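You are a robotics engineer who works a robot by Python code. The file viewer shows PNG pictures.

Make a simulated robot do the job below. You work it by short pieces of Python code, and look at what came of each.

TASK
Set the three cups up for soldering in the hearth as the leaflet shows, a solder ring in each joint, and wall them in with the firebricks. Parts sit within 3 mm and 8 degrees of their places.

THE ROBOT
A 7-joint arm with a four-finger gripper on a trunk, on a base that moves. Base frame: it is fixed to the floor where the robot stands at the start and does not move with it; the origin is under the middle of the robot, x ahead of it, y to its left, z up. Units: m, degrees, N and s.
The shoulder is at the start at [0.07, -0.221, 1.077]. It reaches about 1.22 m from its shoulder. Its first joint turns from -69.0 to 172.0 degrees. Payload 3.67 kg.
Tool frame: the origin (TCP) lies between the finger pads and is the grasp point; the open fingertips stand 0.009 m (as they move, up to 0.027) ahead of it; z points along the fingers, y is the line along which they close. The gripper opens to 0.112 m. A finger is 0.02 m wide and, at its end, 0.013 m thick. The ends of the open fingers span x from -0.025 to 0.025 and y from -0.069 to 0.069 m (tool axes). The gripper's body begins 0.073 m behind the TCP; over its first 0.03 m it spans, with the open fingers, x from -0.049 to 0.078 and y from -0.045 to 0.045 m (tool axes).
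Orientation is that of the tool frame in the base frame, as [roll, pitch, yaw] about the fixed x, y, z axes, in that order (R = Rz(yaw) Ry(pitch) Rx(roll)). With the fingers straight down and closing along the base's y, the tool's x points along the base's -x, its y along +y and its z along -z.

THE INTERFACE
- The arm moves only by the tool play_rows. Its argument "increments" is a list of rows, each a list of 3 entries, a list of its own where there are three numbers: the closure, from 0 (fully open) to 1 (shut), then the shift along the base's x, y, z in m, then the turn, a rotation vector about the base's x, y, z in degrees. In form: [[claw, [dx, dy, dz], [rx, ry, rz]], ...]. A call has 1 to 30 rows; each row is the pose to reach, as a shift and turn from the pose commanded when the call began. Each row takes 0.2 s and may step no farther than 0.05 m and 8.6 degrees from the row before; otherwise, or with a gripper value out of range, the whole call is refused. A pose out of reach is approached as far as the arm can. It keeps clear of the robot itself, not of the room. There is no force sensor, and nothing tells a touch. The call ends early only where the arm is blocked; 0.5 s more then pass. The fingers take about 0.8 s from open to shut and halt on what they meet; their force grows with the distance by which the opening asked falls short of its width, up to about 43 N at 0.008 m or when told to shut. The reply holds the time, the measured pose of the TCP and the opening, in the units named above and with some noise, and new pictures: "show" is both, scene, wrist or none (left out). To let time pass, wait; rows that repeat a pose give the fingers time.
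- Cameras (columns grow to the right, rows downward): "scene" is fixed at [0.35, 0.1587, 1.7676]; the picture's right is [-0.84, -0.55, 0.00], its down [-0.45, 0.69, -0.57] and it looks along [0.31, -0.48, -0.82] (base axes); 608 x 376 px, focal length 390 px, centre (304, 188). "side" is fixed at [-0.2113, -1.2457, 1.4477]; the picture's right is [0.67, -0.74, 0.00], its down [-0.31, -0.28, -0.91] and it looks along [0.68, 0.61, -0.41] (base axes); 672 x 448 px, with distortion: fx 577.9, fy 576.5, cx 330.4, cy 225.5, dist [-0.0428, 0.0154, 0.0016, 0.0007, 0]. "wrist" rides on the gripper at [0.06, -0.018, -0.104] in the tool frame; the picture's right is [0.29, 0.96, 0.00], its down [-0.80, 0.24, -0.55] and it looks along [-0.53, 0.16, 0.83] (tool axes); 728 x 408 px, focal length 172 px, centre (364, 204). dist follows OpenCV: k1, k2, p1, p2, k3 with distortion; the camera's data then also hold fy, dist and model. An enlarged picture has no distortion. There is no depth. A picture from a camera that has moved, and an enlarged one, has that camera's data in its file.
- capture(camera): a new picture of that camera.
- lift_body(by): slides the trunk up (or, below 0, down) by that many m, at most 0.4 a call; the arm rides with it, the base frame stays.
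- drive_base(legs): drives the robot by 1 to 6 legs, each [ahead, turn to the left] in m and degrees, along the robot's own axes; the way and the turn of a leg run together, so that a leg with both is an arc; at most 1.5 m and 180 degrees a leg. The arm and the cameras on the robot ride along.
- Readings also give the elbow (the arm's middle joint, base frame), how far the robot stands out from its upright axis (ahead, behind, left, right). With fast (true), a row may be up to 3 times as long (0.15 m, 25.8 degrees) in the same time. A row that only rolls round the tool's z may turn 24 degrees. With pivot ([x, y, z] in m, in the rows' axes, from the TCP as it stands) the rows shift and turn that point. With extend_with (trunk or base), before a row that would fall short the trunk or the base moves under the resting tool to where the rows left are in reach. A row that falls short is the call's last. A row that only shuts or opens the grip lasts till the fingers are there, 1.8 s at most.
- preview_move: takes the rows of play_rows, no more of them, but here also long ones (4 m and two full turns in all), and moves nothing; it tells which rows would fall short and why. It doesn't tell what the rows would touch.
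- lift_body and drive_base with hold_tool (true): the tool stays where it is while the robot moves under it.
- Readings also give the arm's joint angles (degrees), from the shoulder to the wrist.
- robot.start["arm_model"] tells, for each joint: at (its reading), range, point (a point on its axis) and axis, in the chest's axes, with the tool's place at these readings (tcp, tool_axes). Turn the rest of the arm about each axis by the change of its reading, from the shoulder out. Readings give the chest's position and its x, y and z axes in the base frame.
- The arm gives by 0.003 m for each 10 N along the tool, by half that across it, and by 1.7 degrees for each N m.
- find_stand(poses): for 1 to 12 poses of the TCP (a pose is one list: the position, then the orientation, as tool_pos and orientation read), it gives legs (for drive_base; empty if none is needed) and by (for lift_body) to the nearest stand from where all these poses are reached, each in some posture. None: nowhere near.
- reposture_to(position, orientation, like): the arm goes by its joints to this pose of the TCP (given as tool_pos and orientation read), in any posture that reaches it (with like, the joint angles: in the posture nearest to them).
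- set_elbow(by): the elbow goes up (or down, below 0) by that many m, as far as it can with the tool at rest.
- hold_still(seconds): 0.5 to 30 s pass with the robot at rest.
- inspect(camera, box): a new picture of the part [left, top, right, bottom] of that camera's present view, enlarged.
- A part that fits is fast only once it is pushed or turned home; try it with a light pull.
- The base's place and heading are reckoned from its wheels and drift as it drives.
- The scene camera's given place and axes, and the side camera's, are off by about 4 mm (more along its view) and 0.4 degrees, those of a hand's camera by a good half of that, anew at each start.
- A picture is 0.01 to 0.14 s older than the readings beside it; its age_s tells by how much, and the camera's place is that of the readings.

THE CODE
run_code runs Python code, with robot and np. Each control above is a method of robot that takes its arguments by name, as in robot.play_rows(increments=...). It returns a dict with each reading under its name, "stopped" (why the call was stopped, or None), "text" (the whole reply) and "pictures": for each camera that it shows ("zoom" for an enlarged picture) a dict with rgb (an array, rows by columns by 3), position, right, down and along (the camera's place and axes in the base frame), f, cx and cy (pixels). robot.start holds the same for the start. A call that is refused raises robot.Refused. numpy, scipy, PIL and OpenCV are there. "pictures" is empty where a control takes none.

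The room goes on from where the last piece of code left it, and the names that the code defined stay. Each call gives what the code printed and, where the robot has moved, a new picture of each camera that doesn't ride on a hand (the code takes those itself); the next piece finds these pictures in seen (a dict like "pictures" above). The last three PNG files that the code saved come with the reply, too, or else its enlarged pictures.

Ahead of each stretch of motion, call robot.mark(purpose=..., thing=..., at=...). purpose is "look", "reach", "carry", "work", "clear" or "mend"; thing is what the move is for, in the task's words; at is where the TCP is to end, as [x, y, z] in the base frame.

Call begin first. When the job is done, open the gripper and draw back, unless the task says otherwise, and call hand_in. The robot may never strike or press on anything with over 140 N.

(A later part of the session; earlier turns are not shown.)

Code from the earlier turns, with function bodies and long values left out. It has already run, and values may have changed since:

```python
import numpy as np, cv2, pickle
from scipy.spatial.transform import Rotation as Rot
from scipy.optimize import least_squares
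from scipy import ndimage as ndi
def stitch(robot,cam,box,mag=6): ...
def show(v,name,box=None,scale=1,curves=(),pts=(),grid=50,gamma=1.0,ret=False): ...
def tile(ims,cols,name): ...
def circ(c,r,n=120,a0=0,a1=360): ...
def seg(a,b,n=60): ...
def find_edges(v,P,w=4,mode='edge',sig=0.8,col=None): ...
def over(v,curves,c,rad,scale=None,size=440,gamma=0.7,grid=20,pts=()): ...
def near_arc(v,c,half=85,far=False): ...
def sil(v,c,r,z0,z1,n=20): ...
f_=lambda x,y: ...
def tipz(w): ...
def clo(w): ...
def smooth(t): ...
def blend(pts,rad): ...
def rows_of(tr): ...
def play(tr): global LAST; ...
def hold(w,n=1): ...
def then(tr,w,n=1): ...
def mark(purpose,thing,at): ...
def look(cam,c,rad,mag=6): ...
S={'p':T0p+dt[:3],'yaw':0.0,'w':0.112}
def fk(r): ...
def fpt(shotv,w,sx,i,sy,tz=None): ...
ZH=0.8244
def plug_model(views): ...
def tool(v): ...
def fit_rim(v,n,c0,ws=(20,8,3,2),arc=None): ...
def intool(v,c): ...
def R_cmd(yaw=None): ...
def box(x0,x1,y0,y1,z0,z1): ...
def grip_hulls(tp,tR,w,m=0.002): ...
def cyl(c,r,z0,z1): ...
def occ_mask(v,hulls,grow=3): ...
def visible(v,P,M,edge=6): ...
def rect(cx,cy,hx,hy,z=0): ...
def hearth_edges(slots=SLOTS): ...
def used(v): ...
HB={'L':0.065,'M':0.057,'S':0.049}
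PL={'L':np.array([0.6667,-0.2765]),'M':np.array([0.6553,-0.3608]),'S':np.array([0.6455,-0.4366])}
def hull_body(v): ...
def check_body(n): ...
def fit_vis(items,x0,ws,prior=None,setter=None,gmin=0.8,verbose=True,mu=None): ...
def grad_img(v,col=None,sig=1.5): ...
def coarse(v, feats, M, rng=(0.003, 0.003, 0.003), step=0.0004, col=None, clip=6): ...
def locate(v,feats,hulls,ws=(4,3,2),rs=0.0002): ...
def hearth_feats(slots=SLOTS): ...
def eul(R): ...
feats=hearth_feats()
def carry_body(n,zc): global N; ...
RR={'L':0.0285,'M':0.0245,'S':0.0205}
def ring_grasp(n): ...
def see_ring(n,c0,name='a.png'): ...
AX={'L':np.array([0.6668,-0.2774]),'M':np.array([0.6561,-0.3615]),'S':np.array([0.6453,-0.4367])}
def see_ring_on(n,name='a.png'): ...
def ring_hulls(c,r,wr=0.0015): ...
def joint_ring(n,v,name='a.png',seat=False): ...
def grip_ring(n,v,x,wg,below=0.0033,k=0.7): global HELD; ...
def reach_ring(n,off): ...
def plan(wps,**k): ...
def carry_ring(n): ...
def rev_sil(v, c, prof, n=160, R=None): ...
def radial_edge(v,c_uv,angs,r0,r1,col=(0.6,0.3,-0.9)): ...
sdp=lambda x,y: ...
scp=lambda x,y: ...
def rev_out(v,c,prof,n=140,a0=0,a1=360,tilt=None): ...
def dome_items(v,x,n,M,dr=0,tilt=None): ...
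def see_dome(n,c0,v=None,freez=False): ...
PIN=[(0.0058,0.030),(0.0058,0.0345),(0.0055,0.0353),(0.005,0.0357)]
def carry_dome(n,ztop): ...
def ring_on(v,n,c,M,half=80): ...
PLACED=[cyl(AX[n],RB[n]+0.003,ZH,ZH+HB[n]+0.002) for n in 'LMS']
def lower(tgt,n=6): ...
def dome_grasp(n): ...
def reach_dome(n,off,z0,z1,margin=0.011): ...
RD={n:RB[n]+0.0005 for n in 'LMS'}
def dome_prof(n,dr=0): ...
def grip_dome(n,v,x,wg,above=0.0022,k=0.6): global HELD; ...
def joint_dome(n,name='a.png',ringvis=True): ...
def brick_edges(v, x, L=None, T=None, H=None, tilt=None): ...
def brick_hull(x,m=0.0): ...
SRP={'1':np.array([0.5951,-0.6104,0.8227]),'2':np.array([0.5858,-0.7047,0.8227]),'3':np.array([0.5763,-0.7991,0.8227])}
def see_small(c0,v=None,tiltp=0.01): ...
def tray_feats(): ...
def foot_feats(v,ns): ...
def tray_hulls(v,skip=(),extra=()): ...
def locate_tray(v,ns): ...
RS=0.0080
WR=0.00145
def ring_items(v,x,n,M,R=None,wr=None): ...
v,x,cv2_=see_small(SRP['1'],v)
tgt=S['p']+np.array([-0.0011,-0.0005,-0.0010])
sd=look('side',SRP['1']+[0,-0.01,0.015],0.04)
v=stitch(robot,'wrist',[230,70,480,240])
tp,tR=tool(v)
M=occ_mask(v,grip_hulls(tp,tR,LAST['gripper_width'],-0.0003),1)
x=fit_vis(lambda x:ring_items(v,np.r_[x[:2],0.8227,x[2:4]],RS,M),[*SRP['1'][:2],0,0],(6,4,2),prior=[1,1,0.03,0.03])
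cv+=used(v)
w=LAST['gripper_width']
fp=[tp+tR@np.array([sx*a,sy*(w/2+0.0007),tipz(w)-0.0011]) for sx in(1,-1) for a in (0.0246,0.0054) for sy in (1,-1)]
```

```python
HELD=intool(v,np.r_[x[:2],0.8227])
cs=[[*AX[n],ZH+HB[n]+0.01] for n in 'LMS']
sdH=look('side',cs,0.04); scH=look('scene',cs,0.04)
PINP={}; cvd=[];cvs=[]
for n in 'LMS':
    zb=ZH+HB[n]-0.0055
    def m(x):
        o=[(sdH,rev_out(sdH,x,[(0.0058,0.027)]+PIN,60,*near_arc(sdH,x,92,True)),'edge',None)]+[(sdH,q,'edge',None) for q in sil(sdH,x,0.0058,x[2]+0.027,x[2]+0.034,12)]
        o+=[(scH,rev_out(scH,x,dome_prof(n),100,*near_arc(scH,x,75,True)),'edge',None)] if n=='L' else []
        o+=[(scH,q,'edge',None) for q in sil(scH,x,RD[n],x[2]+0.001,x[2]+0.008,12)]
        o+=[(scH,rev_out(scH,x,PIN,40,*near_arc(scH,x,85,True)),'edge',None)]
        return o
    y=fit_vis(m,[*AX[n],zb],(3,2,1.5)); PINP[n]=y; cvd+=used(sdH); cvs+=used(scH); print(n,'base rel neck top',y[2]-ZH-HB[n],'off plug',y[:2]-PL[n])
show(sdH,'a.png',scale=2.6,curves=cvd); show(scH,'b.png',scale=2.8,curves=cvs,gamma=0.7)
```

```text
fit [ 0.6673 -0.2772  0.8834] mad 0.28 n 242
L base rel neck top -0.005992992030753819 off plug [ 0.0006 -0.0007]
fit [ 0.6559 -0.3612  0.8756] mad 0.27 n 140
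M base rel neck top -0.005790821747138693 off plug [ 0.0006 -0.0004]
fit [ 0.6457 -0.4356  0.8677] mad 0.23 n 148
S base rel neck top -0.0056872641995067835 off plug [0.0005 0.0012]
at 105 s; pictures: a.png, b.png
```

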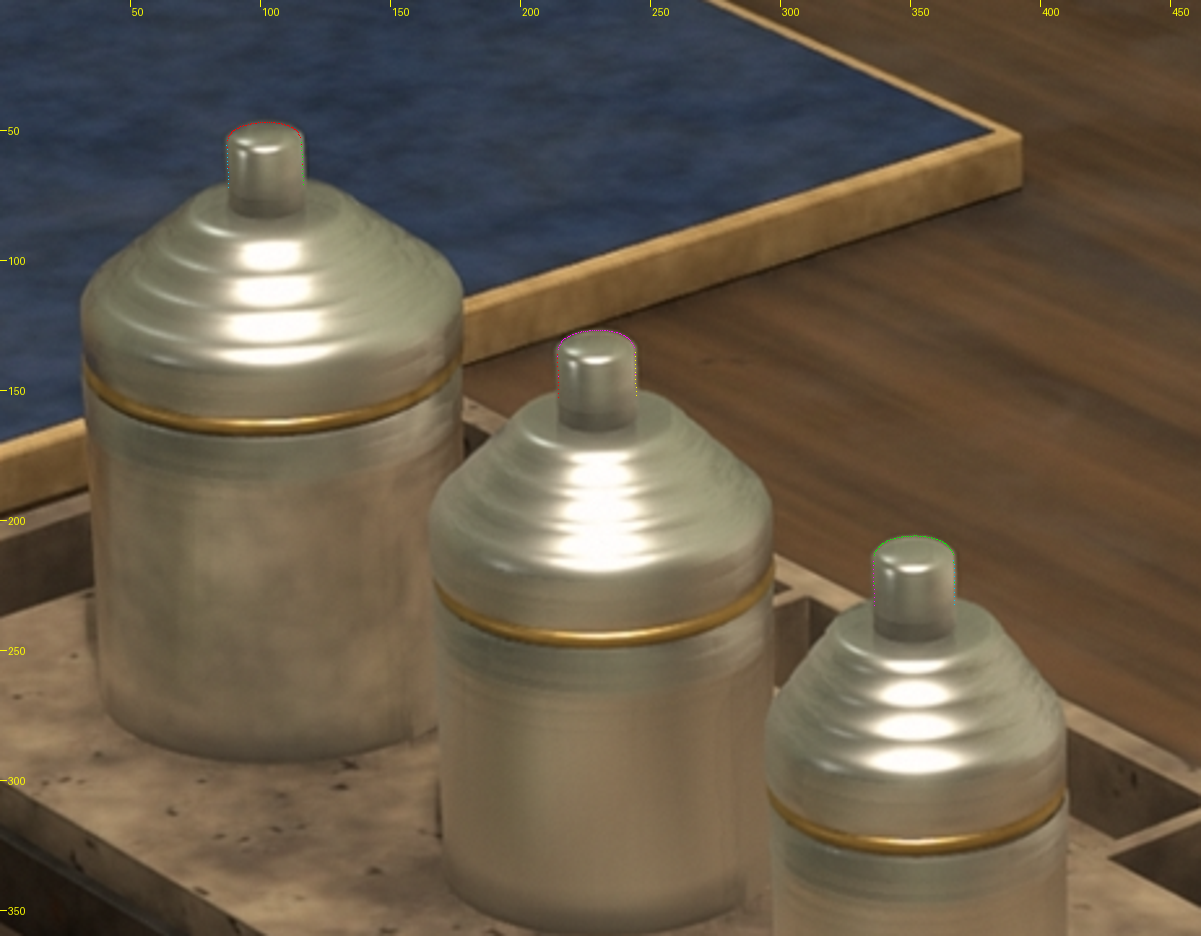

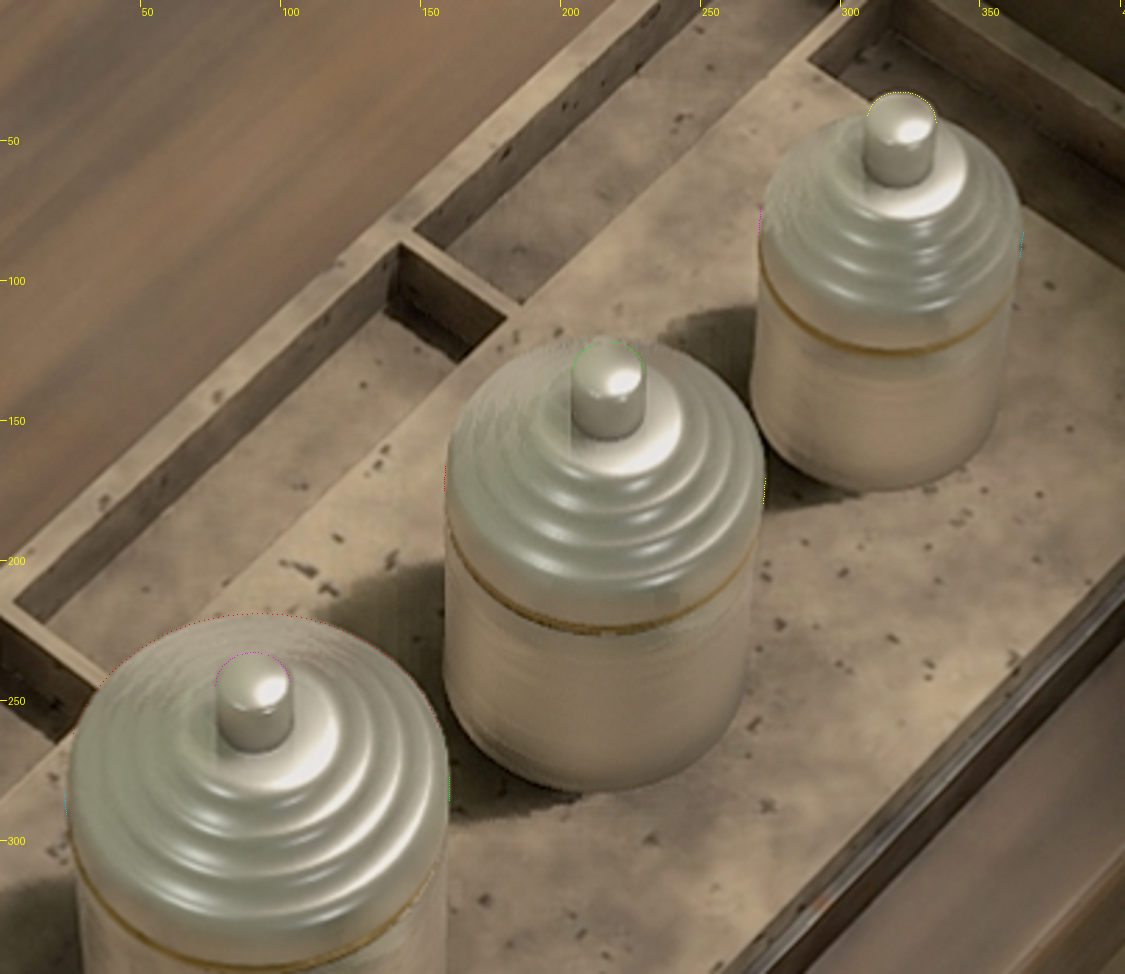

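```python
OFFC={'L':np.array([0.0004,-0.0007,0.0002]),'M':np.array([0.0005,-0.0006,0.0001]),'S':np.array([0.0007,-0.0008,0.0002])}
def pintop(n): return PINP[n]+[0,0,0.0357]
def carry_small(n,name,ztop,yaw=None):
    tgt=pintop(n)+[0,0,0.005]-R_cmd(yaw)@HELD-OFFC[n]
    mark('carry',name,tgt-[0,0,0.013])
    zt=max(tgt[2]+0.03,ztop+0.027+0.018)
    play(plan([np.r_[S['p'][:2],zt-0.005],np.r_[tgt[:2],zt],tgt],rad=[0.04,0.022],v1=0.003,v0=0.007,yaw=yaw))
def joint_small(n,name='a.png',dz0=0.0):
    v=stitch(robot,'wrist',[285,105,450,255]); w=LAST['gripper_width']
    tp,tR=tool(v); hs=grip_hulls(tp,tR,w,-0.0002); M=occ_mask(v,hs,2); c0=tp+tR@HELD
    # ring first, at the known depth
    xr=fit_vis(lambda x:ring_items(v,x,RS,M),np.r_[c0,0,0],(4,3,2),prior=[1,1,1e-5,0.03,0.03],verbose=False); cv=used(v)
    Mr=M|occ_mask(v,ring_hulls(xr[:3],RS,0.0019),2)
    cb=PINP[n].copy(); zg=cb[2]+(tp[2]-(S['p'][2]+OFFC[n][2]))
    it=lambda y:[(v,rev_out(v,y,dome_prof(n),140),'edge',Mr,None,1.2)]
    c1=np.r_[cb[:2]+tp[:2]-(S['p']+OFFC[n])[:2],zg]
    d=coarse(v,[(q[1],q[2]) for q in it(c1)],Mr,rng=(0.002,0.002,0.0008),clip=4)
    y=fit_vis(it,c1+d,(4,3,2),prior=[1,1,0.0004]); cv+=used(v)
    t=cb-y; v.extra=np.r_[v.R0@t,0,0,0]; cr=xr[:3]+t; cv=[q+t for q in cv]
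    tp,tR=tool(v)
    print('pin-ring mm',((pintop(n)-cr)*1000).round(2),'ring in tool',intool(v,cr),'tilt',np.degrees(xr[3:]).round(1),'tool-cmd',((tp-S['p'])*1000).round(1))
    sd=look('side',pintop(n),0.035); sc=look('scene',pintop(n),0.035)
    fp=[tp+tR@np.array([sx*0.0246,sy*(w/2+0.0007),tipz(w)-0.0011]) for sx in(1,-1) for sy in (1,-1)]
    ex=[circ(cr,RS),rev_out(v,cb,PIN,60)]
    tile([show(v,None,box=(250,200,750,700),curves=cv+ex[1:],ret=True,scale=1.3),show(sd,None,pts=fp,curves=ex[:1],ret=True,scale=3.3)],2,name)
    return cr
carry_small('S','first small solder ring',0.904)
cr=joint_small('S')
```

```text
t 108.7 rows 17 cmd [ 0.6456 -0.4347  0.9314] yaw -5.0 w 0.0125 | meas-cmd mm [ 1.4 -0.2  1. ] [180.0, 0.1, 174.9] w 0.0155 J [155.0, 23.3, -8.3, 112.2, -26.3, -41.3, 7.4]
fit [ 0.6454 -0.4357  0.8692] mad 0.30 n 39
pin-ring mm [-0.04 -0.96 -5.42] ring in tool [ 0.0007 -0.0002  0.0232] tilt [ 0.8 -0.2] tool-cmd [0.7 0.2 0.6]
at 109 s; pictures: scene, side, a.png
```

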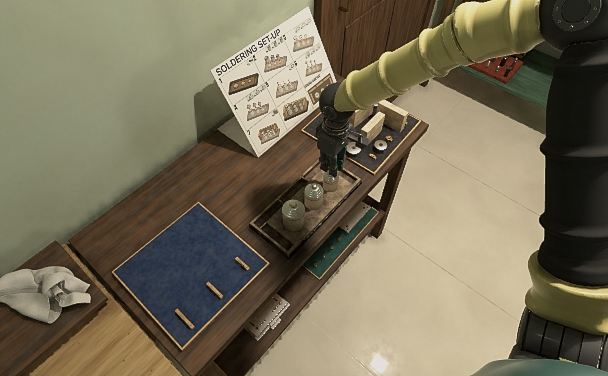

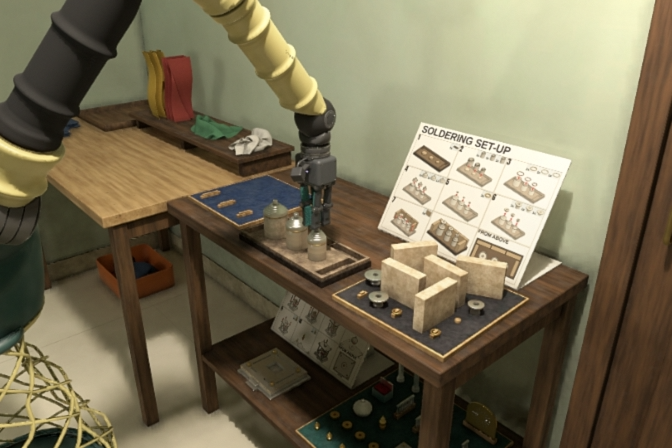

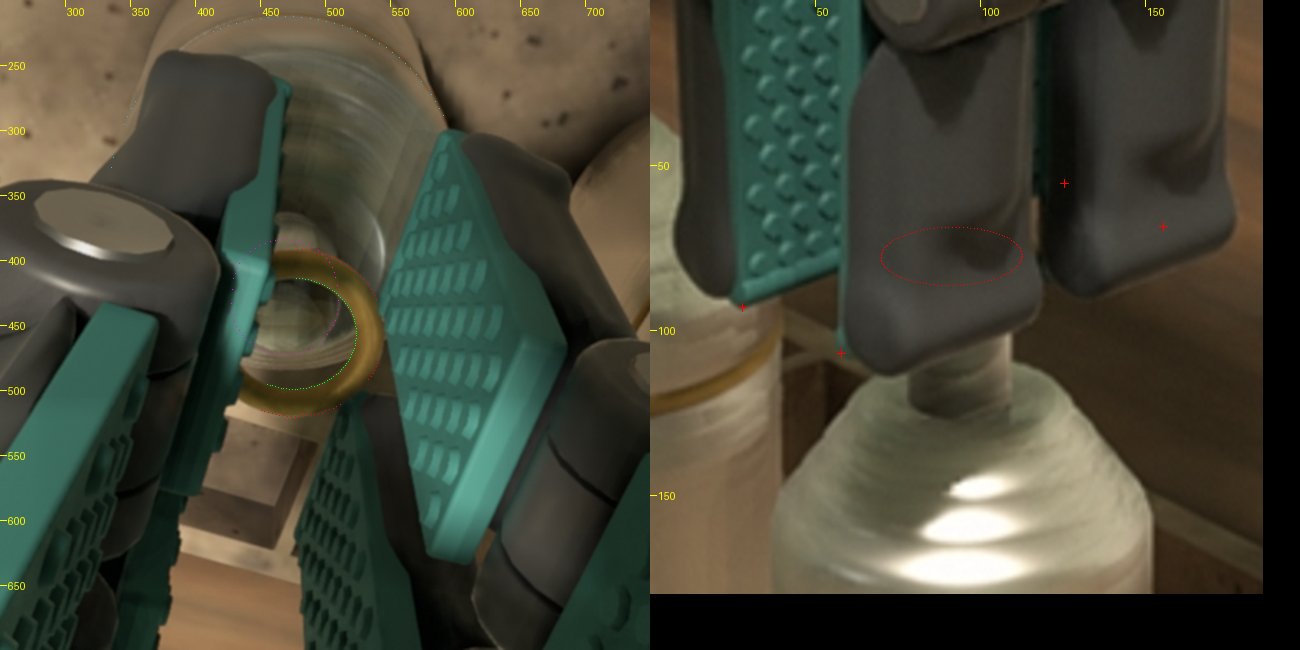

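```python
def finger_items(sv,tp,tR,w):
    # straight pad edges that the side camera sees: lip and front edge of the far finger, front edge of the near one
    ps,_=sv.pose(); s=-np.sign((ps-tp)@tR[:,1]); f=np.sign((ps-tp)@tR[:,0]); tz=tipz(w); W=lambda q:tp+q@tR.T
    return [(sv,W(seg([f*0.023,s*(w/2+0.0005),tz],[f*0.012,s*(w/2+0.0005),tz],14)),'edge',None,(-1,1,0.3)),
            (sv,W(seg([f*0.025,s*(w/2+0.002),tz-0.004],[f*0.025,s*(w/2+0.002),tz-0.022],14)),'edge',None,(-1,1,0.3))]
def lip_point(sv,tp,tR,w):
    ps,_=sv.pose(); s=-np.sign((ps-tp)@tR[:,1]); f=np.sign((ps-tp)@tR[:,0])
    return tp+tR@np.array([f*0.0246,s*(w/2+0.0007),tipz(w)-0.0011])
v=stitch(robot,'wrist',[230,50,500,255]); w=LAST['gripper_width']
def hulls(v):
    tp,tR=tool(v); return grip_hulls(tp,tR,w)+PLACED
locate(v,feats,hulls); tp,tR=tool(v); print((tp-S['p'])*1000, (pintop('S')-(tp+tR@HELD))*1000)
sd=look('side',pintop('S'),0.035); sc=look('scene',pintop('S')+[0,0,0.02],0.045)
fp=[tp+tR@np.array([sx*0.0246,sy*(w/2+0.0007),tipz(w)-0.0011]) for sx in(1,-1) for sy in (1,-1)]
cb=PINP['S']
tile([over(v,[rev_out(v,cb,PIN,60),circ(cb+[0,0,0.024],0.0058,40)],pintop('S'),0.016,size=640,gamma=0.6),over(v,[],pintop('S'),0.016,size=640,gamma=0.6),show(sd,None,pts=fp,ret=True,scale=3.5,gamma=0.7),show(sc,None,pts=fp,ret=True,scale=3,gamma=0.6)],2,'a.png')
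```

```text
fit [-0.0006 -0.0019  0.003  -0.     -0.0001  0.0001] mad 0.27 n 258
[ 0.6075 -0.498  -1.4311] [-0.0068 -0.3013 -3.3665]
at 109 s; pictures: a.png
```

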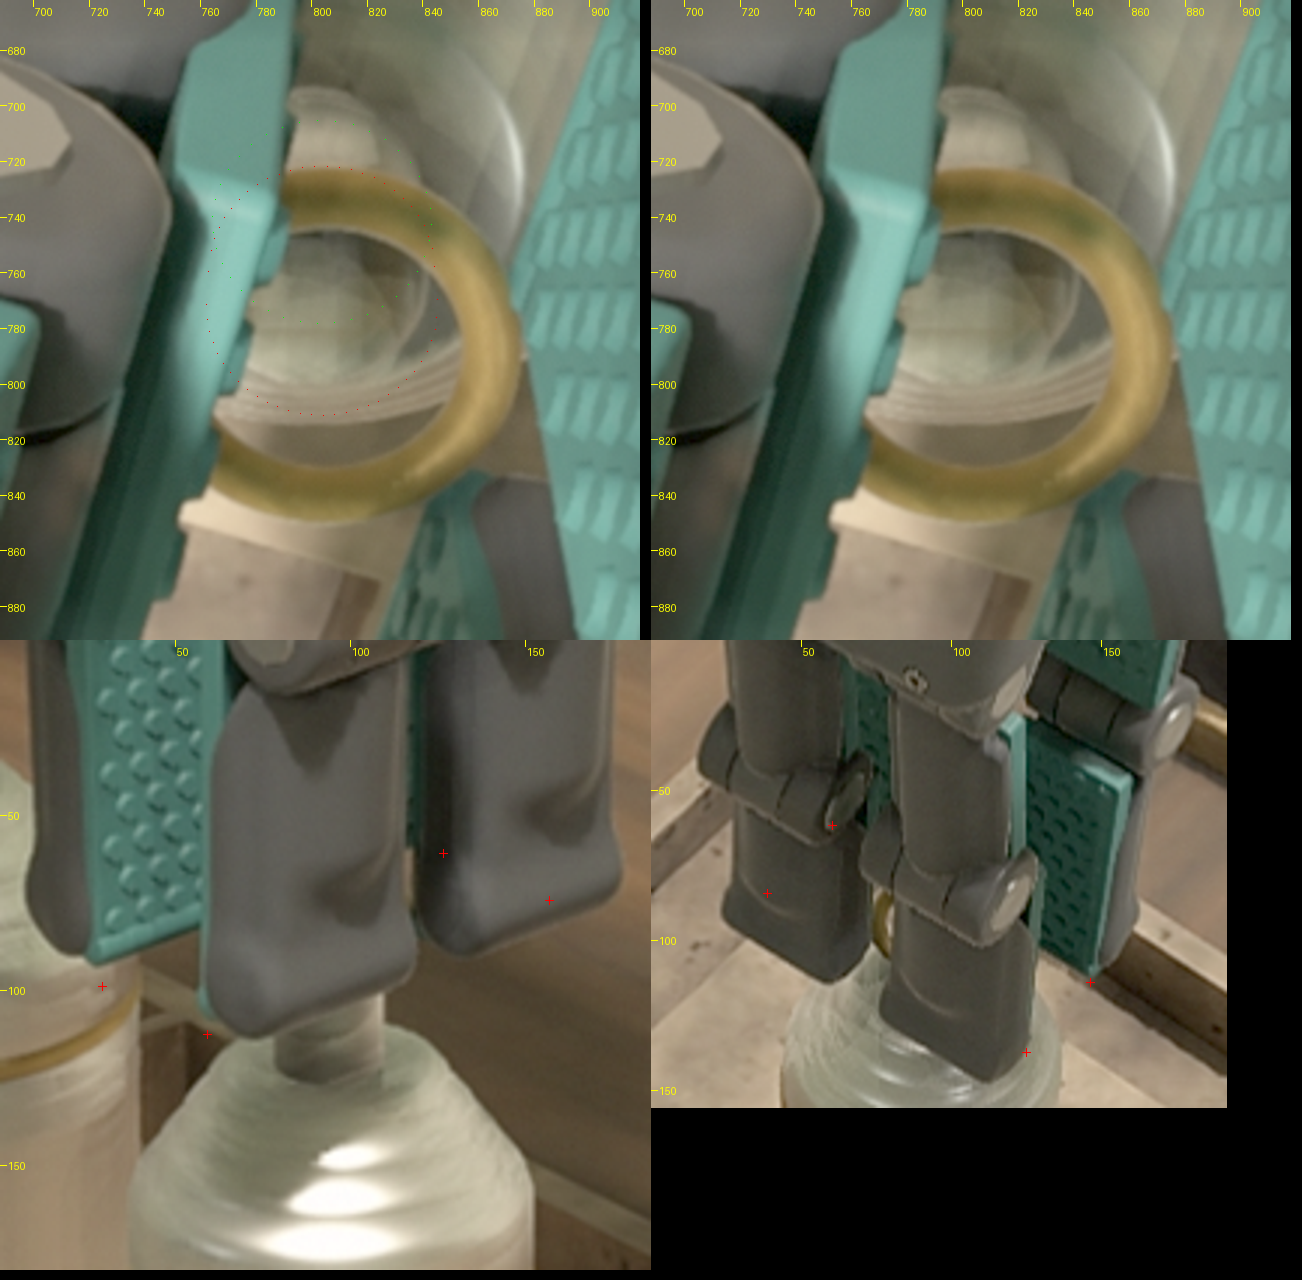

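```python
def lip_pick(sv,tp,tR,w,win=14):
    uv=sv.proj(lip_point(sv,tp,tR,w)); u0,v0=int(uv[0]),int(uv[1]); k=4
    sub=sv.rgb[v0-win:v0+win,u0-win:u0+win].astype(np.float32); sub=cv2.resize(sub,None,fx=k,fy=k,interpolation=cv2.INTER_CUBIC)
    m=(sub[...,1]-sub[...,0])/(sub[...,1]+sub[...,0]+10)>0.10
    lab,nl=ndi.label(m); m=lab==(np.bincount(lab.ravel())[1:].argmax()+1)
    ys,xs=np.nonzero(m); dd=np.array([-0.45,0.89]) if sv.name=='side' else np.array([0.3,0.95]); s=xs*dd[0]+ys*dd[1]; top=s>s.max()-2
    e=np.array([xs[top].mean()+0.5,ys[top].mean()+0.5])/k+[u0-win,v0-win]
    px=sv.f/np.linalg.norm(tp-sv.pose()[0]); return e-dd*0.0009*px
def joint_small(n,name='a.png',pin=True):
    v=stitch(robot,'wrist',[285,105,450,255]); w=LAST['gripper_width']
    sd=look('side',pintop(n),0.04)
    tp,tR=tool(v); t0=S['p']+OFFC[n]-tp; v.extra=np.r_[v.R0@t0,0,0,0]; tp,tR=tool(v)
    hs=grip_hulls(tp,tR,w,-0.0002); M=occ_mask(v,hs,2); c0=tp+tR@HELD
    xr=fit_vis(lambda x:ring_items(v,x,RS,M),np.r_[c0,0,0],(4,3,2),prior=[1,1,1e-5,0.03,0.03],verbose=False)
    held=intool(v,xr[:3]); Mr=M|occ_mask(v,ring_hulls(xr[:3],RS,0.0017),1)
    pk=lip_pick(sd,tp,tR,w); cb=PINP[n]
    def st(x): v.extra=np.r_[v.R0@(t0+x),0,0,0]
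    def side_res(x): return (sd.proj(lip_point(sd,tp+x,tR,w))-pk)
    x=least_squares(lambda x:np.r_[side_res(x)/0.5,x/np.array([.0007,.0007,.002])],np.zeros(3),x_scale=0.001).x
    for wn in (7,4,3):
        st(x); cs=[rev_out(v,cb,dome_prof(n),140),rev_out(v,cb,[(0.0058,0.024)]+PIN,80)]
        E=[find_edges(v,c_,wn,'edge',sig=1.3) for c_ in cs]; OK=[(e[2]>0.5)&visible(v,c_,Mr) for e,c_ in zip(E,cs)]
        def f(x):
            st(x); r=np.concatenate([((v.proj(c_)-e[0])*e[1]).sum(1)[ok] for c_,e,ok in zip(cs,E,OK)])
            return np.r_[np.sign(r)*np.sqrt(np.log1p((r/1.5)**2))*0.7,side_res(x)/0.5,x/0.002]
        s=least_squares(f,x,x_scale=0.001); x=s.x
    st(x); tp,tR=tool(v); cr=tp+tR@held
    print('side res',side_res(x).round(1),'pin-ring mm',((pintop(n)-cr)*1000).round(2),'ring in tool',held,'tilt',np.degrees(xr[3:]).round(1),'tool-cmd',((tp-S['p'])*1000).round(1))
    tile([over(v,[c_[ok] for c_,ok in zip(cs,OK)],pintop(n)-[0,0,0.012],0.034,size=720,gamma=0.6),show(sd,None,pts=[pk,lip_point(sd,tp,tR,w)],curves=[circ(cr,RS)],ret=True,scale=3.3)],2,name)
    return cr
cr=joint_small('S')
```

```text
side res [-2.2 -5.8] pin-ring mm [ 0.31 -0.78 -7.16] ring in tool [ 0.0007 -0.0002  0.0232] tilt [ 0.9 -0.1] tool-cmd [0.4 0.  2.4]
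at 109 s; pictures: a.png
```

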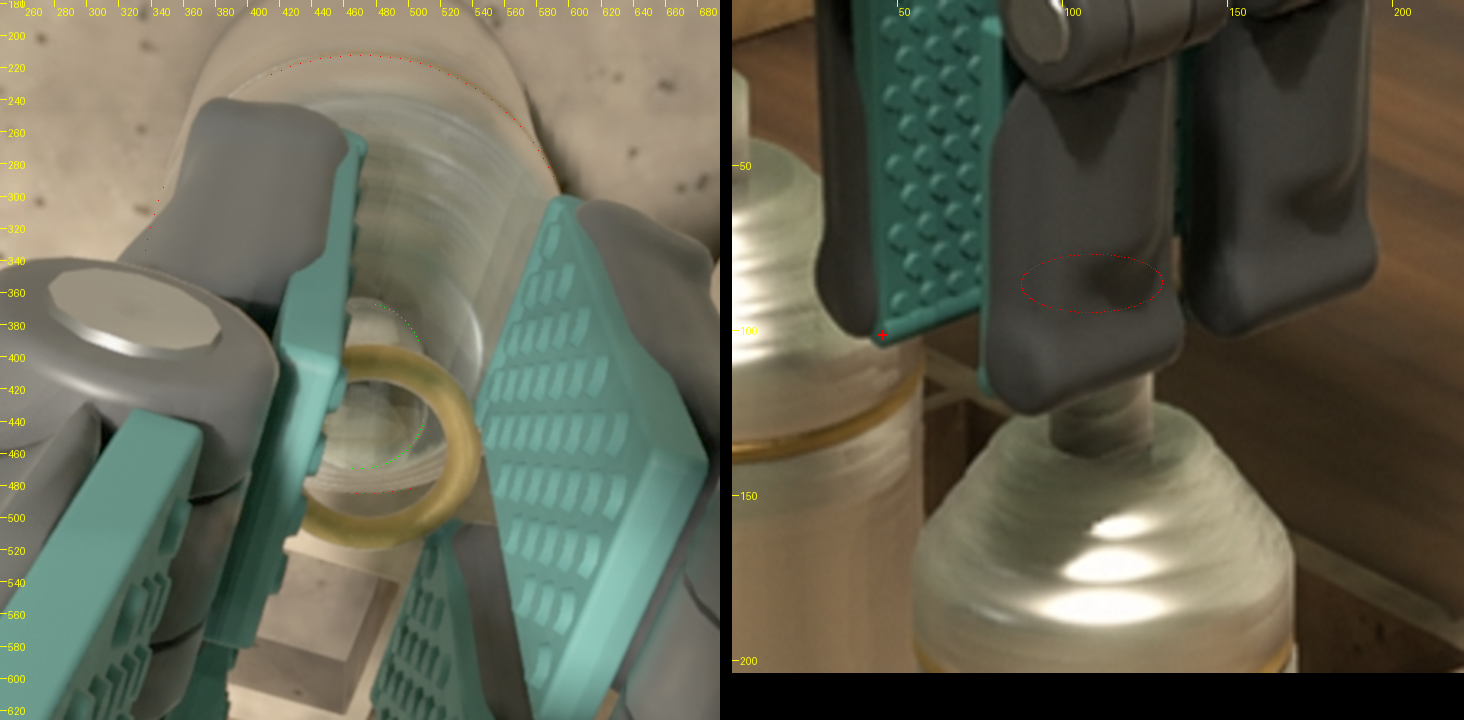

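```python
tgt=S['p']+np.array([0.0001,-0.0003,-0.0030])
mark('carry','first small solder ring',tgt-[0,0,0.010])
lower(tgt,3)
cr=joint_small('S')
```

```text
t 109.8 rows 3 cmd [ 0.6457 -0.435   0.9284] yaw -5.0 w 0.0125 | meas-cmd mm [ 1.4 -0.7  0.2] [180.0, 0.1, 174.9] w 0.0155 J [154.6, 23.4, -8.4, 112.3, -26.4, -40.8, 7.4]
side res [-3.  -1.1] pin-ring mm [ 0.34 -0.78 -2.38] ring in tool [ 0.0006 -0.0001  0.0232] tilt [ 1.6 -2.5] tool-cmd [0.2 0.3 0.6]
at 110 s; pictures: scene, side, a.png
```

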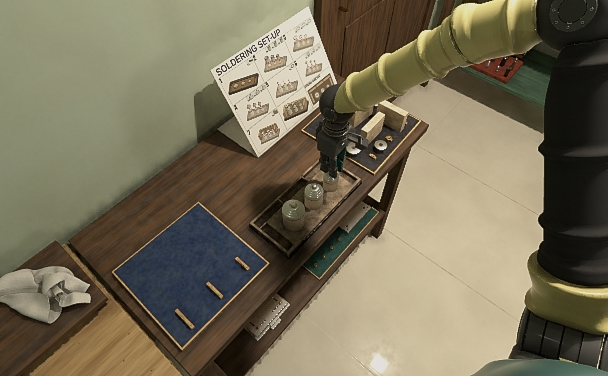

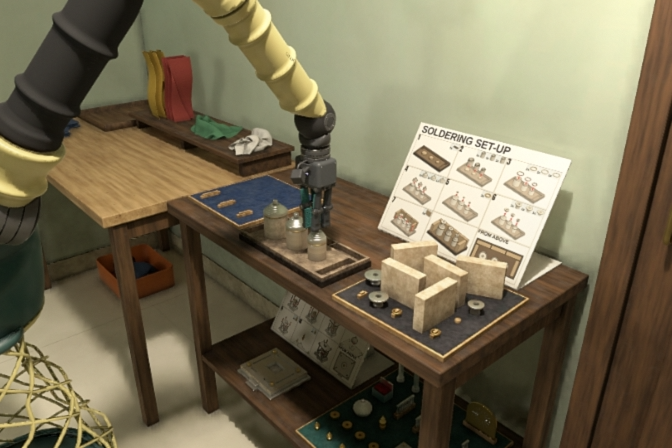

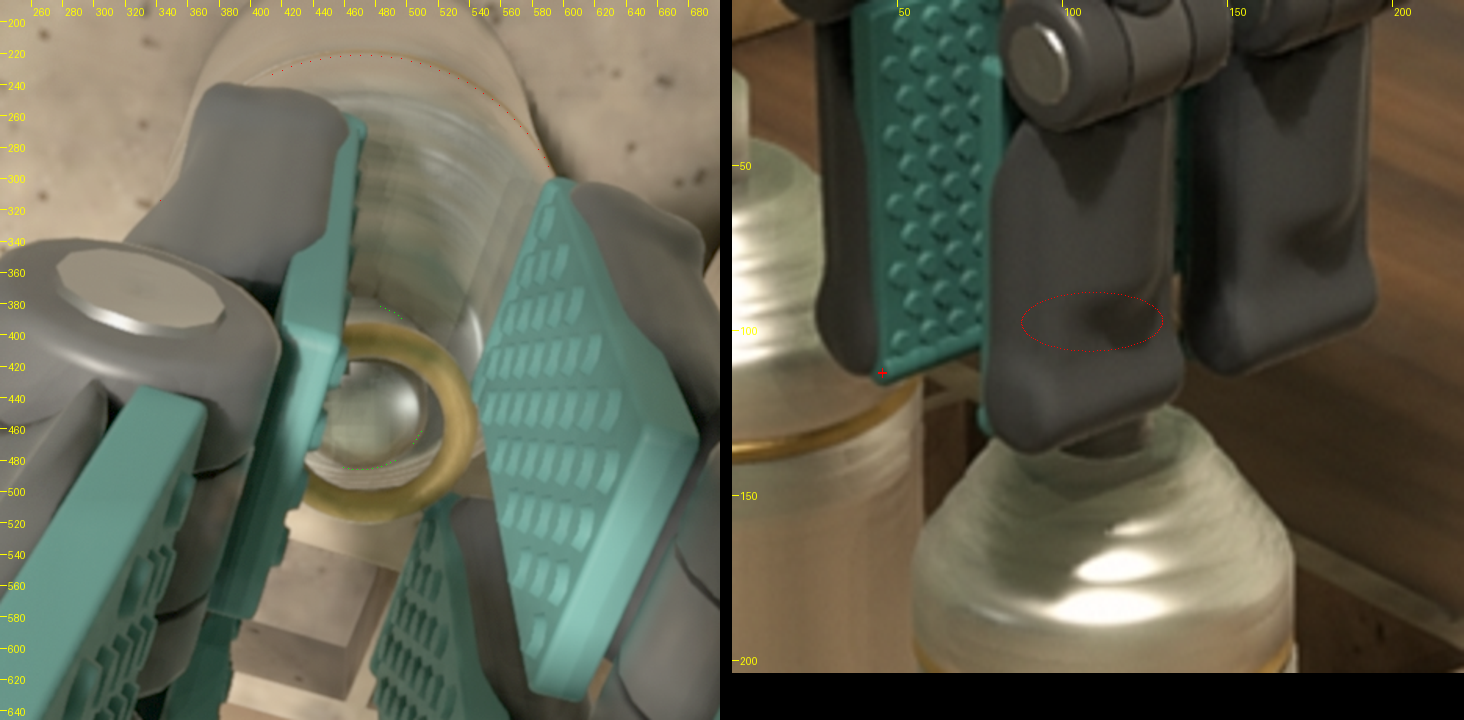

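```python
tgt=S['p']+np.array([0.00025,-0.00065,-0.0100])
mark('carry','first small solder ring',tgt)
lower(tgt,6)
cr=joint_small('S')
```

```text
t 111.2 rows 6 cmd [ 0.646  -0.4356  0.9184] yaw -5.0 w 0.0125 | meas-cmd mm [ 1.5 -0.1  0.4] [180.0, 0.1, 174.9] w 0.0155 J [153.8, 23.5, -8.5, 112.3, -26.5, -39.9, 7.4]
side res [-1.2 -4.5] pin-ring mm [-0.29  0.09  6.44] ring in tool [ 0.0007 -0.0002  0.0232] tilt [ 0.4 -1.1] tool-cmd [0.7 0.1 1.8]
at 111 s; pictures: scene, side, a.png
```

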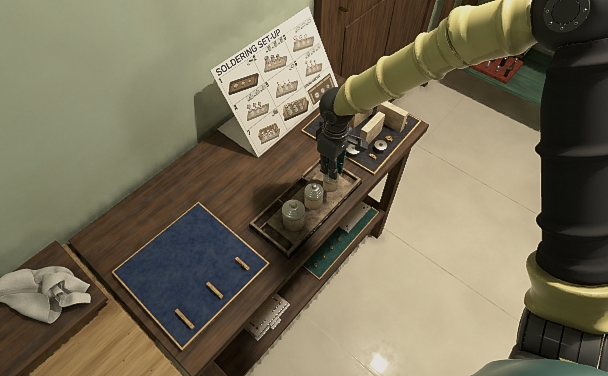

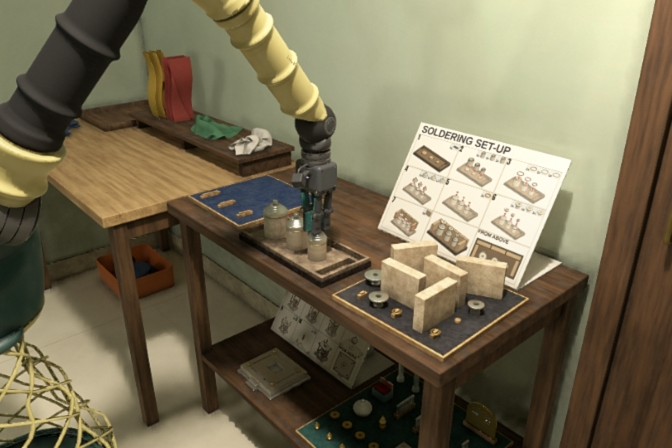

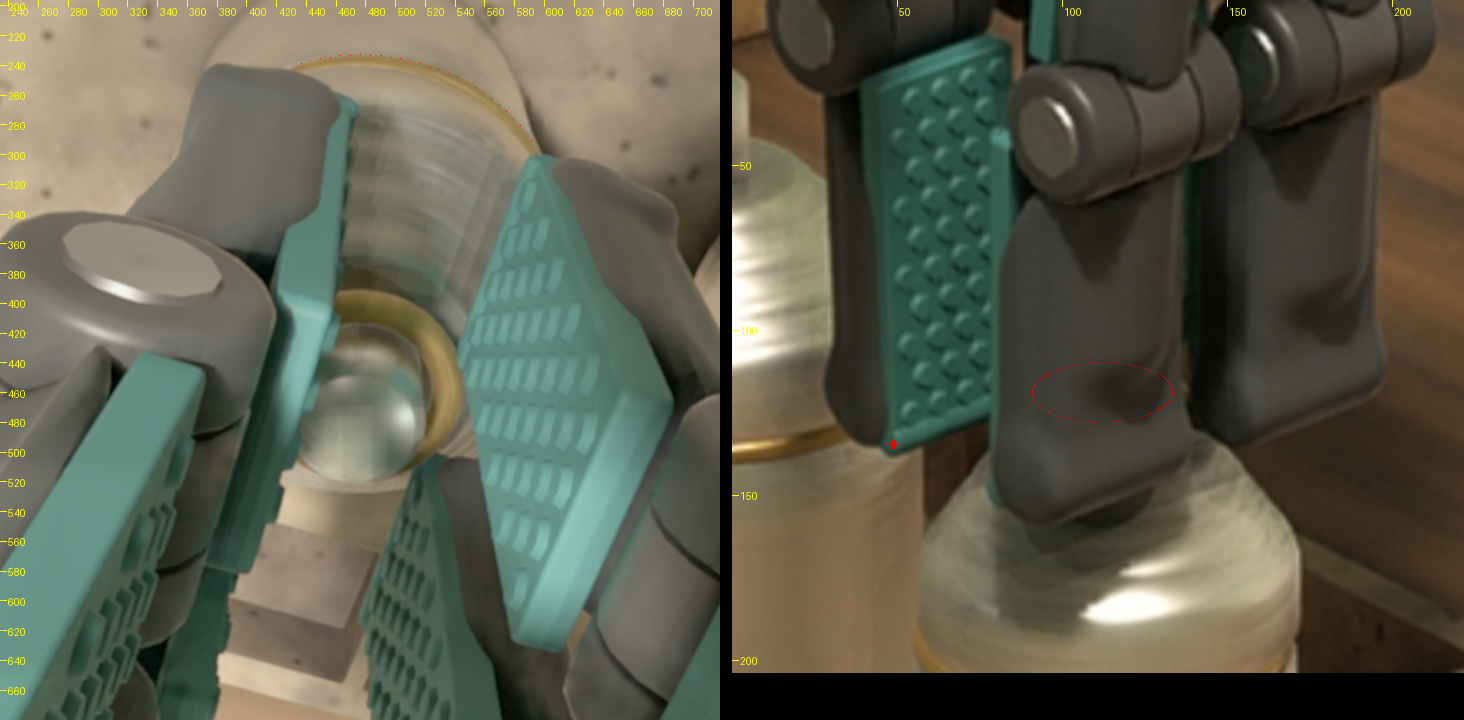

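```python
mark('clear','first small solder ring',S['p']+[0,0,0.03])
q=S['p']+[0,0,-0.0012]
play([(q,S['yaw'],S['w']),(q,S['yaw'],0.026)])
off=np.array([0.0015,0.0003,0.0009]); p0=S['p'].copy()
g=SRP['2']+[0,0,tipz(0.0155)-0.003]
mark('reach','second small solder ring',g)
play(plan([np.r_[p0[:2],0.955],np.r_[g[:2]-off[:2],0.94],g-off+[0,0,0.0005]],rad=[0.022,0.035],v1=0.004))
v=stitch(robot,'wrist',[230,70,480,240]); cv=locate_tray(v,'M')
v,x,cv2_=see_small(SRP['2'],v)
sd=look('side',[pintop('S')-[0,0,0.02]],0.04)
tile([show(v,None,box=(400,200,1300,900),curves=cv+cv2_,ret=True,scale=1.0),show(sd,None,ret=True,scale=3)],2,'a.png')
```

```text
t 112.0 rows 2 cmd [ 0.646  -0.4356  0.9172] yaw -5.0 w 0.0260 | meas-cmd mm [-0.2 -0.5 -0.5] [180.0, 0.1, 174.9] w 0.0258 J [153.7, 23.5, -8.5, 112.4, -26.6, -39.7, 7.3]
t 115.6 rows 17 cmd [ 0.5843 -0.705   0.8453] yaw -5.0 w 0.0260 | meas-cmd mm [ 0.2 -1.1  0.1] [180.0, 0.1, 174.9] w 0.0258 J [155.5, 43.6, -24.0, 98.8, -36.0, -43.3, -10.7]
fit [-0.0001  0.0003  0.0001 -0.     -0.0002  0.0004] mad 0.27 n 95
tool-cmd [ 0.2 -0.8  0.6] [179.98   0.12 175.04]
fit [ 0.5853 -0.7051  0.8228 -0.0002  0.0026] mad 0.27 n 280
ring in tool [-0.0007  0.0008  0.0231] tilt [-0.   0.1] tips below centre 0.0034 tool-cmd [ 0.7 -0.4  0.5]
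at 116 s; pictures: scene, side, a.png
```

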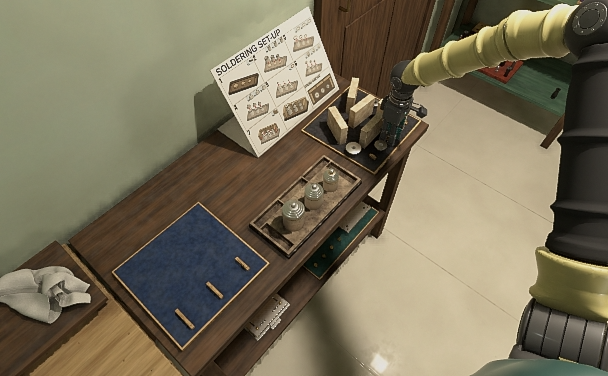

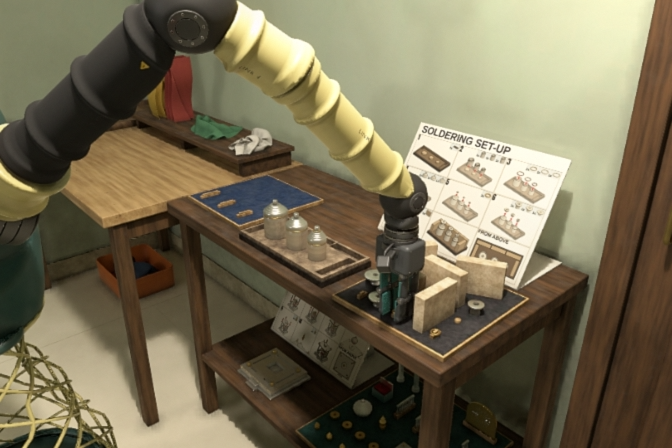

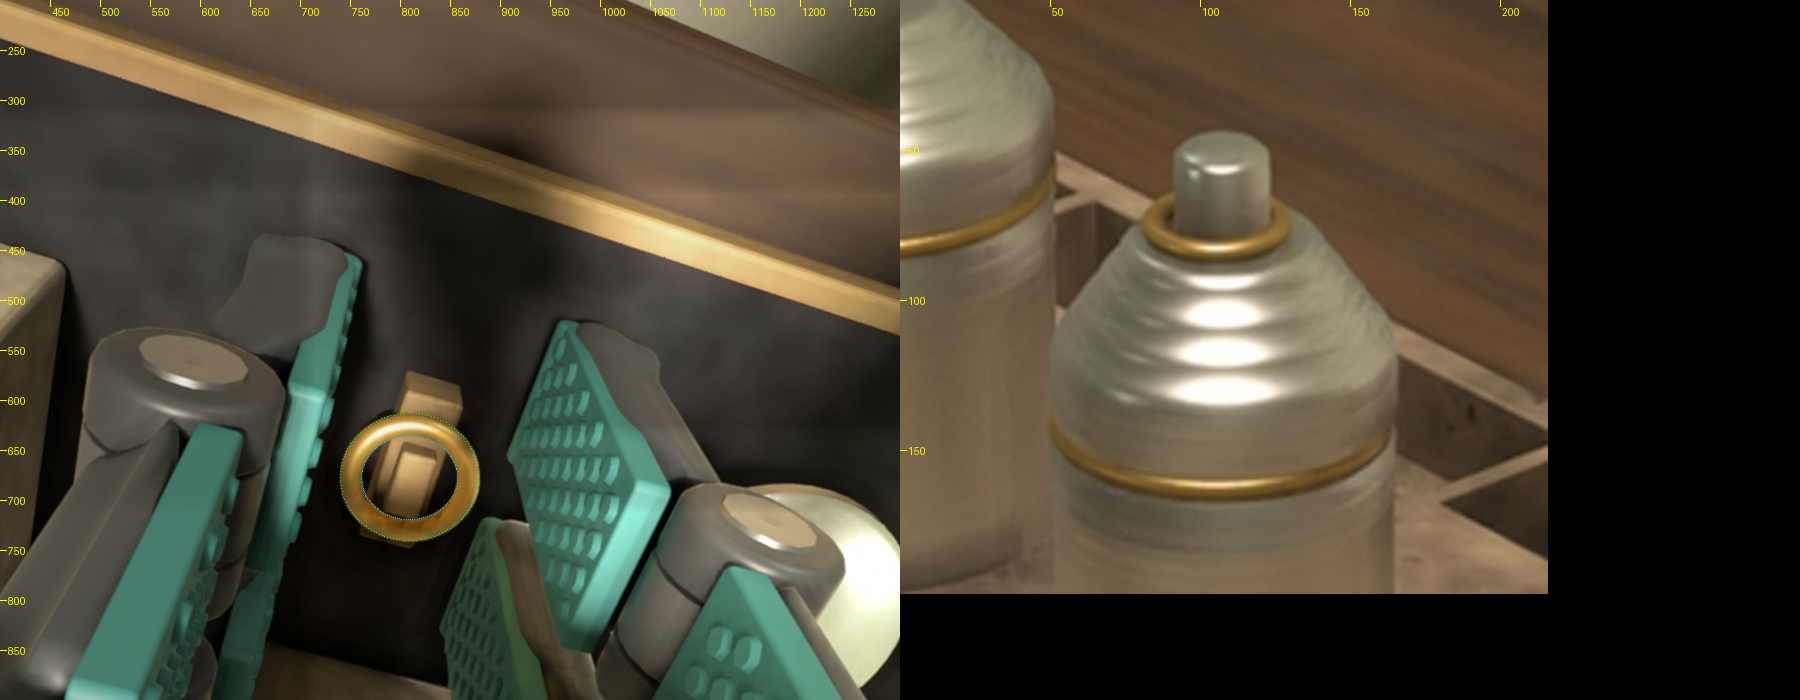

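```python
def grip_small(x,name,k=0.6):
    global HELD
    e=intool(v,x[:3])-np.array([0,0,0.0230]); d=R_cmd()@e*k; tgt=S['p']+d; print('corr',(d*1000).round(1))
    mark('reach',name,tgt)
    play([(tgt,S['yaw'],0.021),(tgt,S['yaw'],0.0125)])
    v2=stitch(robot,'wrist',[230,70,480,240]); tp,tR=tool(v2); M=occ_mask(v2,grip_hulls(tp,tR,LAST['gripper_width'],-0.0003),1)
    # depth from the hand's symmetry (ring centre on the middle plane) and from the earlier view
    z0=intool(v,x[:3])[2]+d[2]
    def it(y): return ring_items(v2,np.r_[tp+tR@y[:3],y[3:]],RS,M)
    y=fit_vis(it,[0,-0.0001,z0,0,0],(8,4,2),prior=[1,0.00015,0.0003,0.03,0.03]); HELD=y[:3]
    print('held',HELD,'tilt',np.degrees(y[3:]).round(1))
    show(v2,'b.png',box=(550,400,1050,850),curves=used(v2),scale=1.2)
    assert 0.0145<LAST['gripper_width']<0.017 and np.abs(y[3:]).max()<0.09
grip_small(x,'second small solder ring')
OFFC['M']=np.array([0.0005,0.0,0.0008]); OFFC['L']=np.array([0.0004,0.0,0.0008]); OFFC['S']=np.array([0.0006,0.0001,0.001])
def carry_small(n,name,ztop,yaw=None):
    tgt=pintop(n)+[0,0,0.0035]-R_cmd(yaw)@HELD-OFFC[n]
    mark('carry',name,tgt-[0,0,0.011])
    zt=max(tgt[2]+0.03,ztop+0.027+0.018)
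    play(plan([np.r_[S['p'][:2],zt-0.005],np.r_[tgt[:2],zt],tgt],rad=[0.04,0.022],v1=0.002,v0=0.007,yaw=yaw))
carry_small('M','second small solder ring',0.912)
cr=joint_small('M')
```

```text
corr [ 0.5  0.4 -0. ]
t 116.8 rows 2 cmd [ 0.5848 -0.7046  0.8452] yaw -5.0 w 0.0125 | meas-cmd mm [ 0.1 -1.1  0.2] [179.7, 0.1, 174.9] w 0.0158 J [155.5, 43.7, -23.9, 98.7, -35.9, -43.5, -10.7]
fit [ 0.0004 -0.0002  0.0231 -0.0084 -0.0054] mad 0.39 n 142
held [ 0.0004 -0.0002  0.0231] tilt [-0.5 -0.3]
t 122.1 rows 25 cmd [ 0.6558 -0.361   0.9371] yaw -5.0 w 0.0125 | meas-cmd mm [-0.2  0.8 -0.3] [-180.0, 0.0, 174.9] w 0.0158 J [153.9, 18.2, -3.3, 113.8, -23.2, -40.5, 11.8]
side res [-2.8 -0.5] pin-ring mm [ 0.9  -0.45 -3.88] ring in tool [ 0.0003 -0.0001  0.0231] tilt [ 0.5 -2.1] tool-cmd [-0.5  0.5  1.2]
at 122 s; pictures: scene, side, b.png, a.png
```

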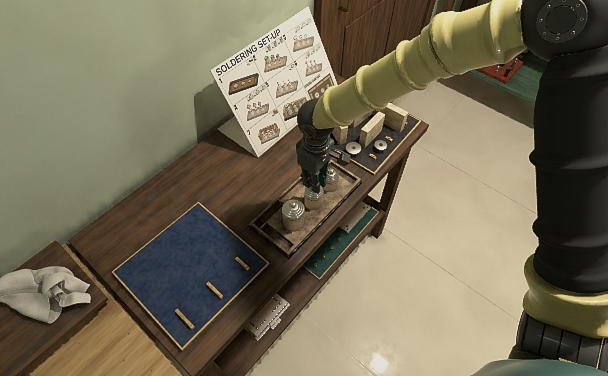

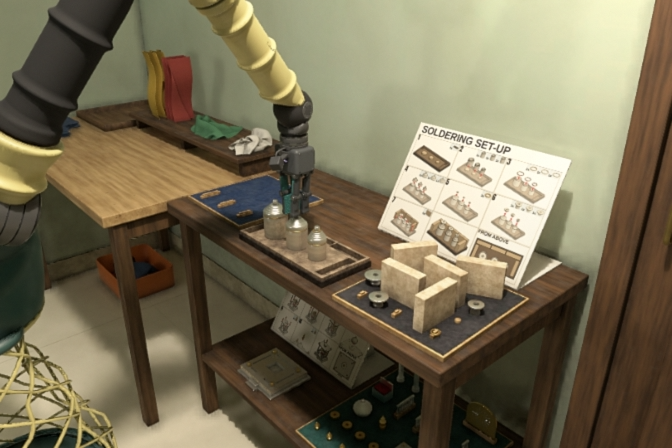

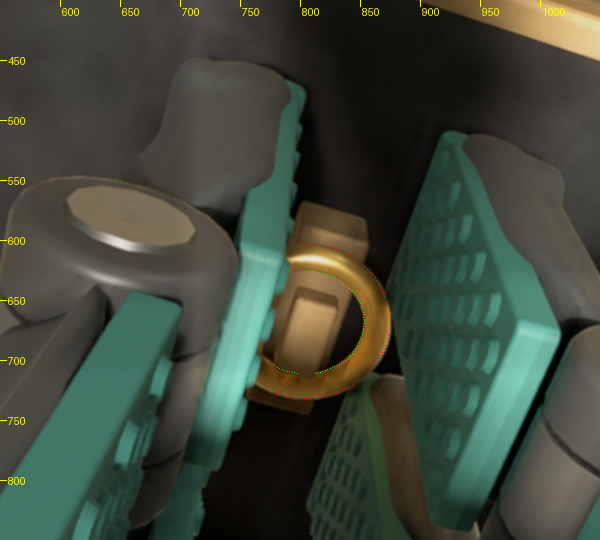

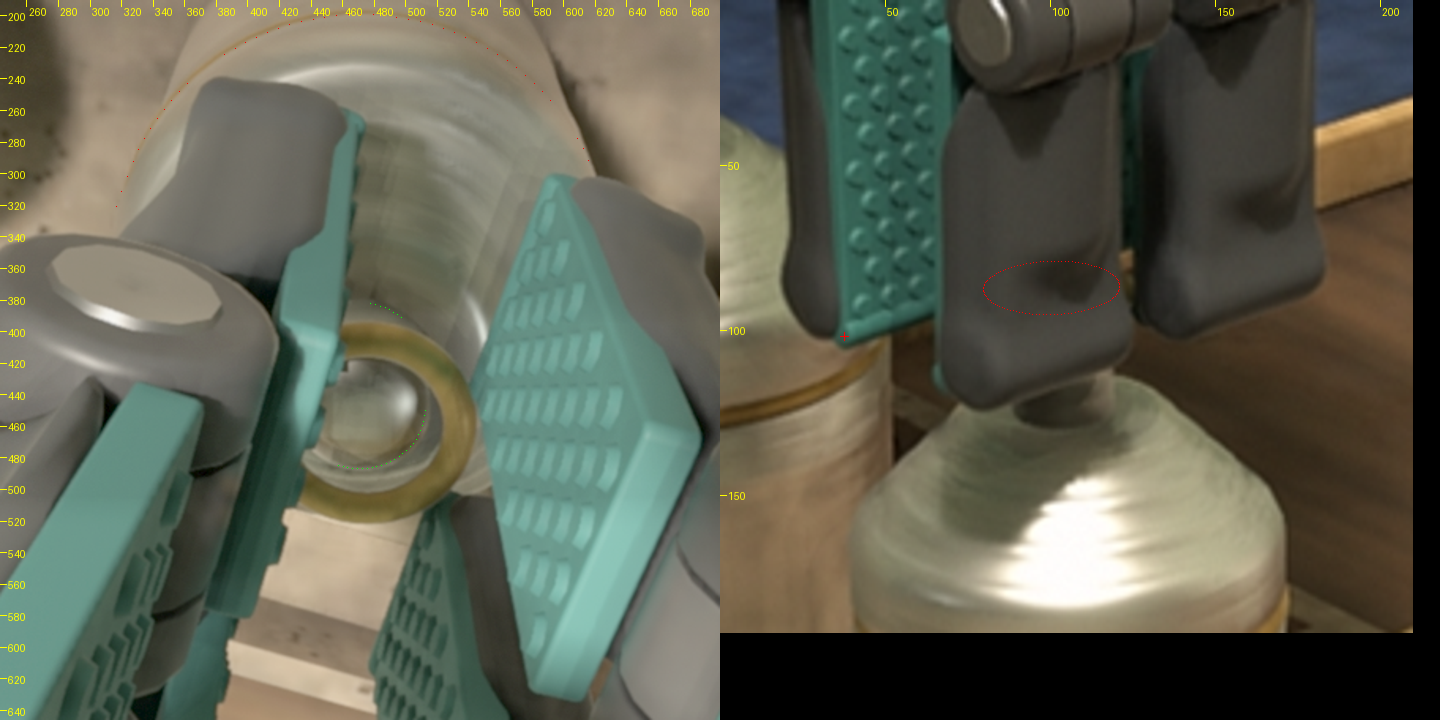

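```python
tgt=S['p']+np.array([0.00035,-0.0004,-0.0116])
mark('carry','second small solder ring',tgt)
lower(tgt,7)
cr=joint_small('M')
```

```text
t 124.1 rows 7 cmd [ 0.6562 -0.3614  0.9255] yaw -5.0 w 0.0125 | meas-cmd mm [ 1.  -0.1  1.4] [-180.0, 0.1, 174.9] w 0.0158 J [152.8, 18.1, -3.4, 113.9, -23.3, -39.3, 11.9]
side res [-1.1 -0.6] pin-ring mm [-0.09 -0.17  7.78] ring in tool [ 0.0004 -0.0001  0.0231] tilt [ 0.6 -1.1] tool-cmd [0.3 0.5 1.1]
at 124 s; pictures: scene, side, a.png
```

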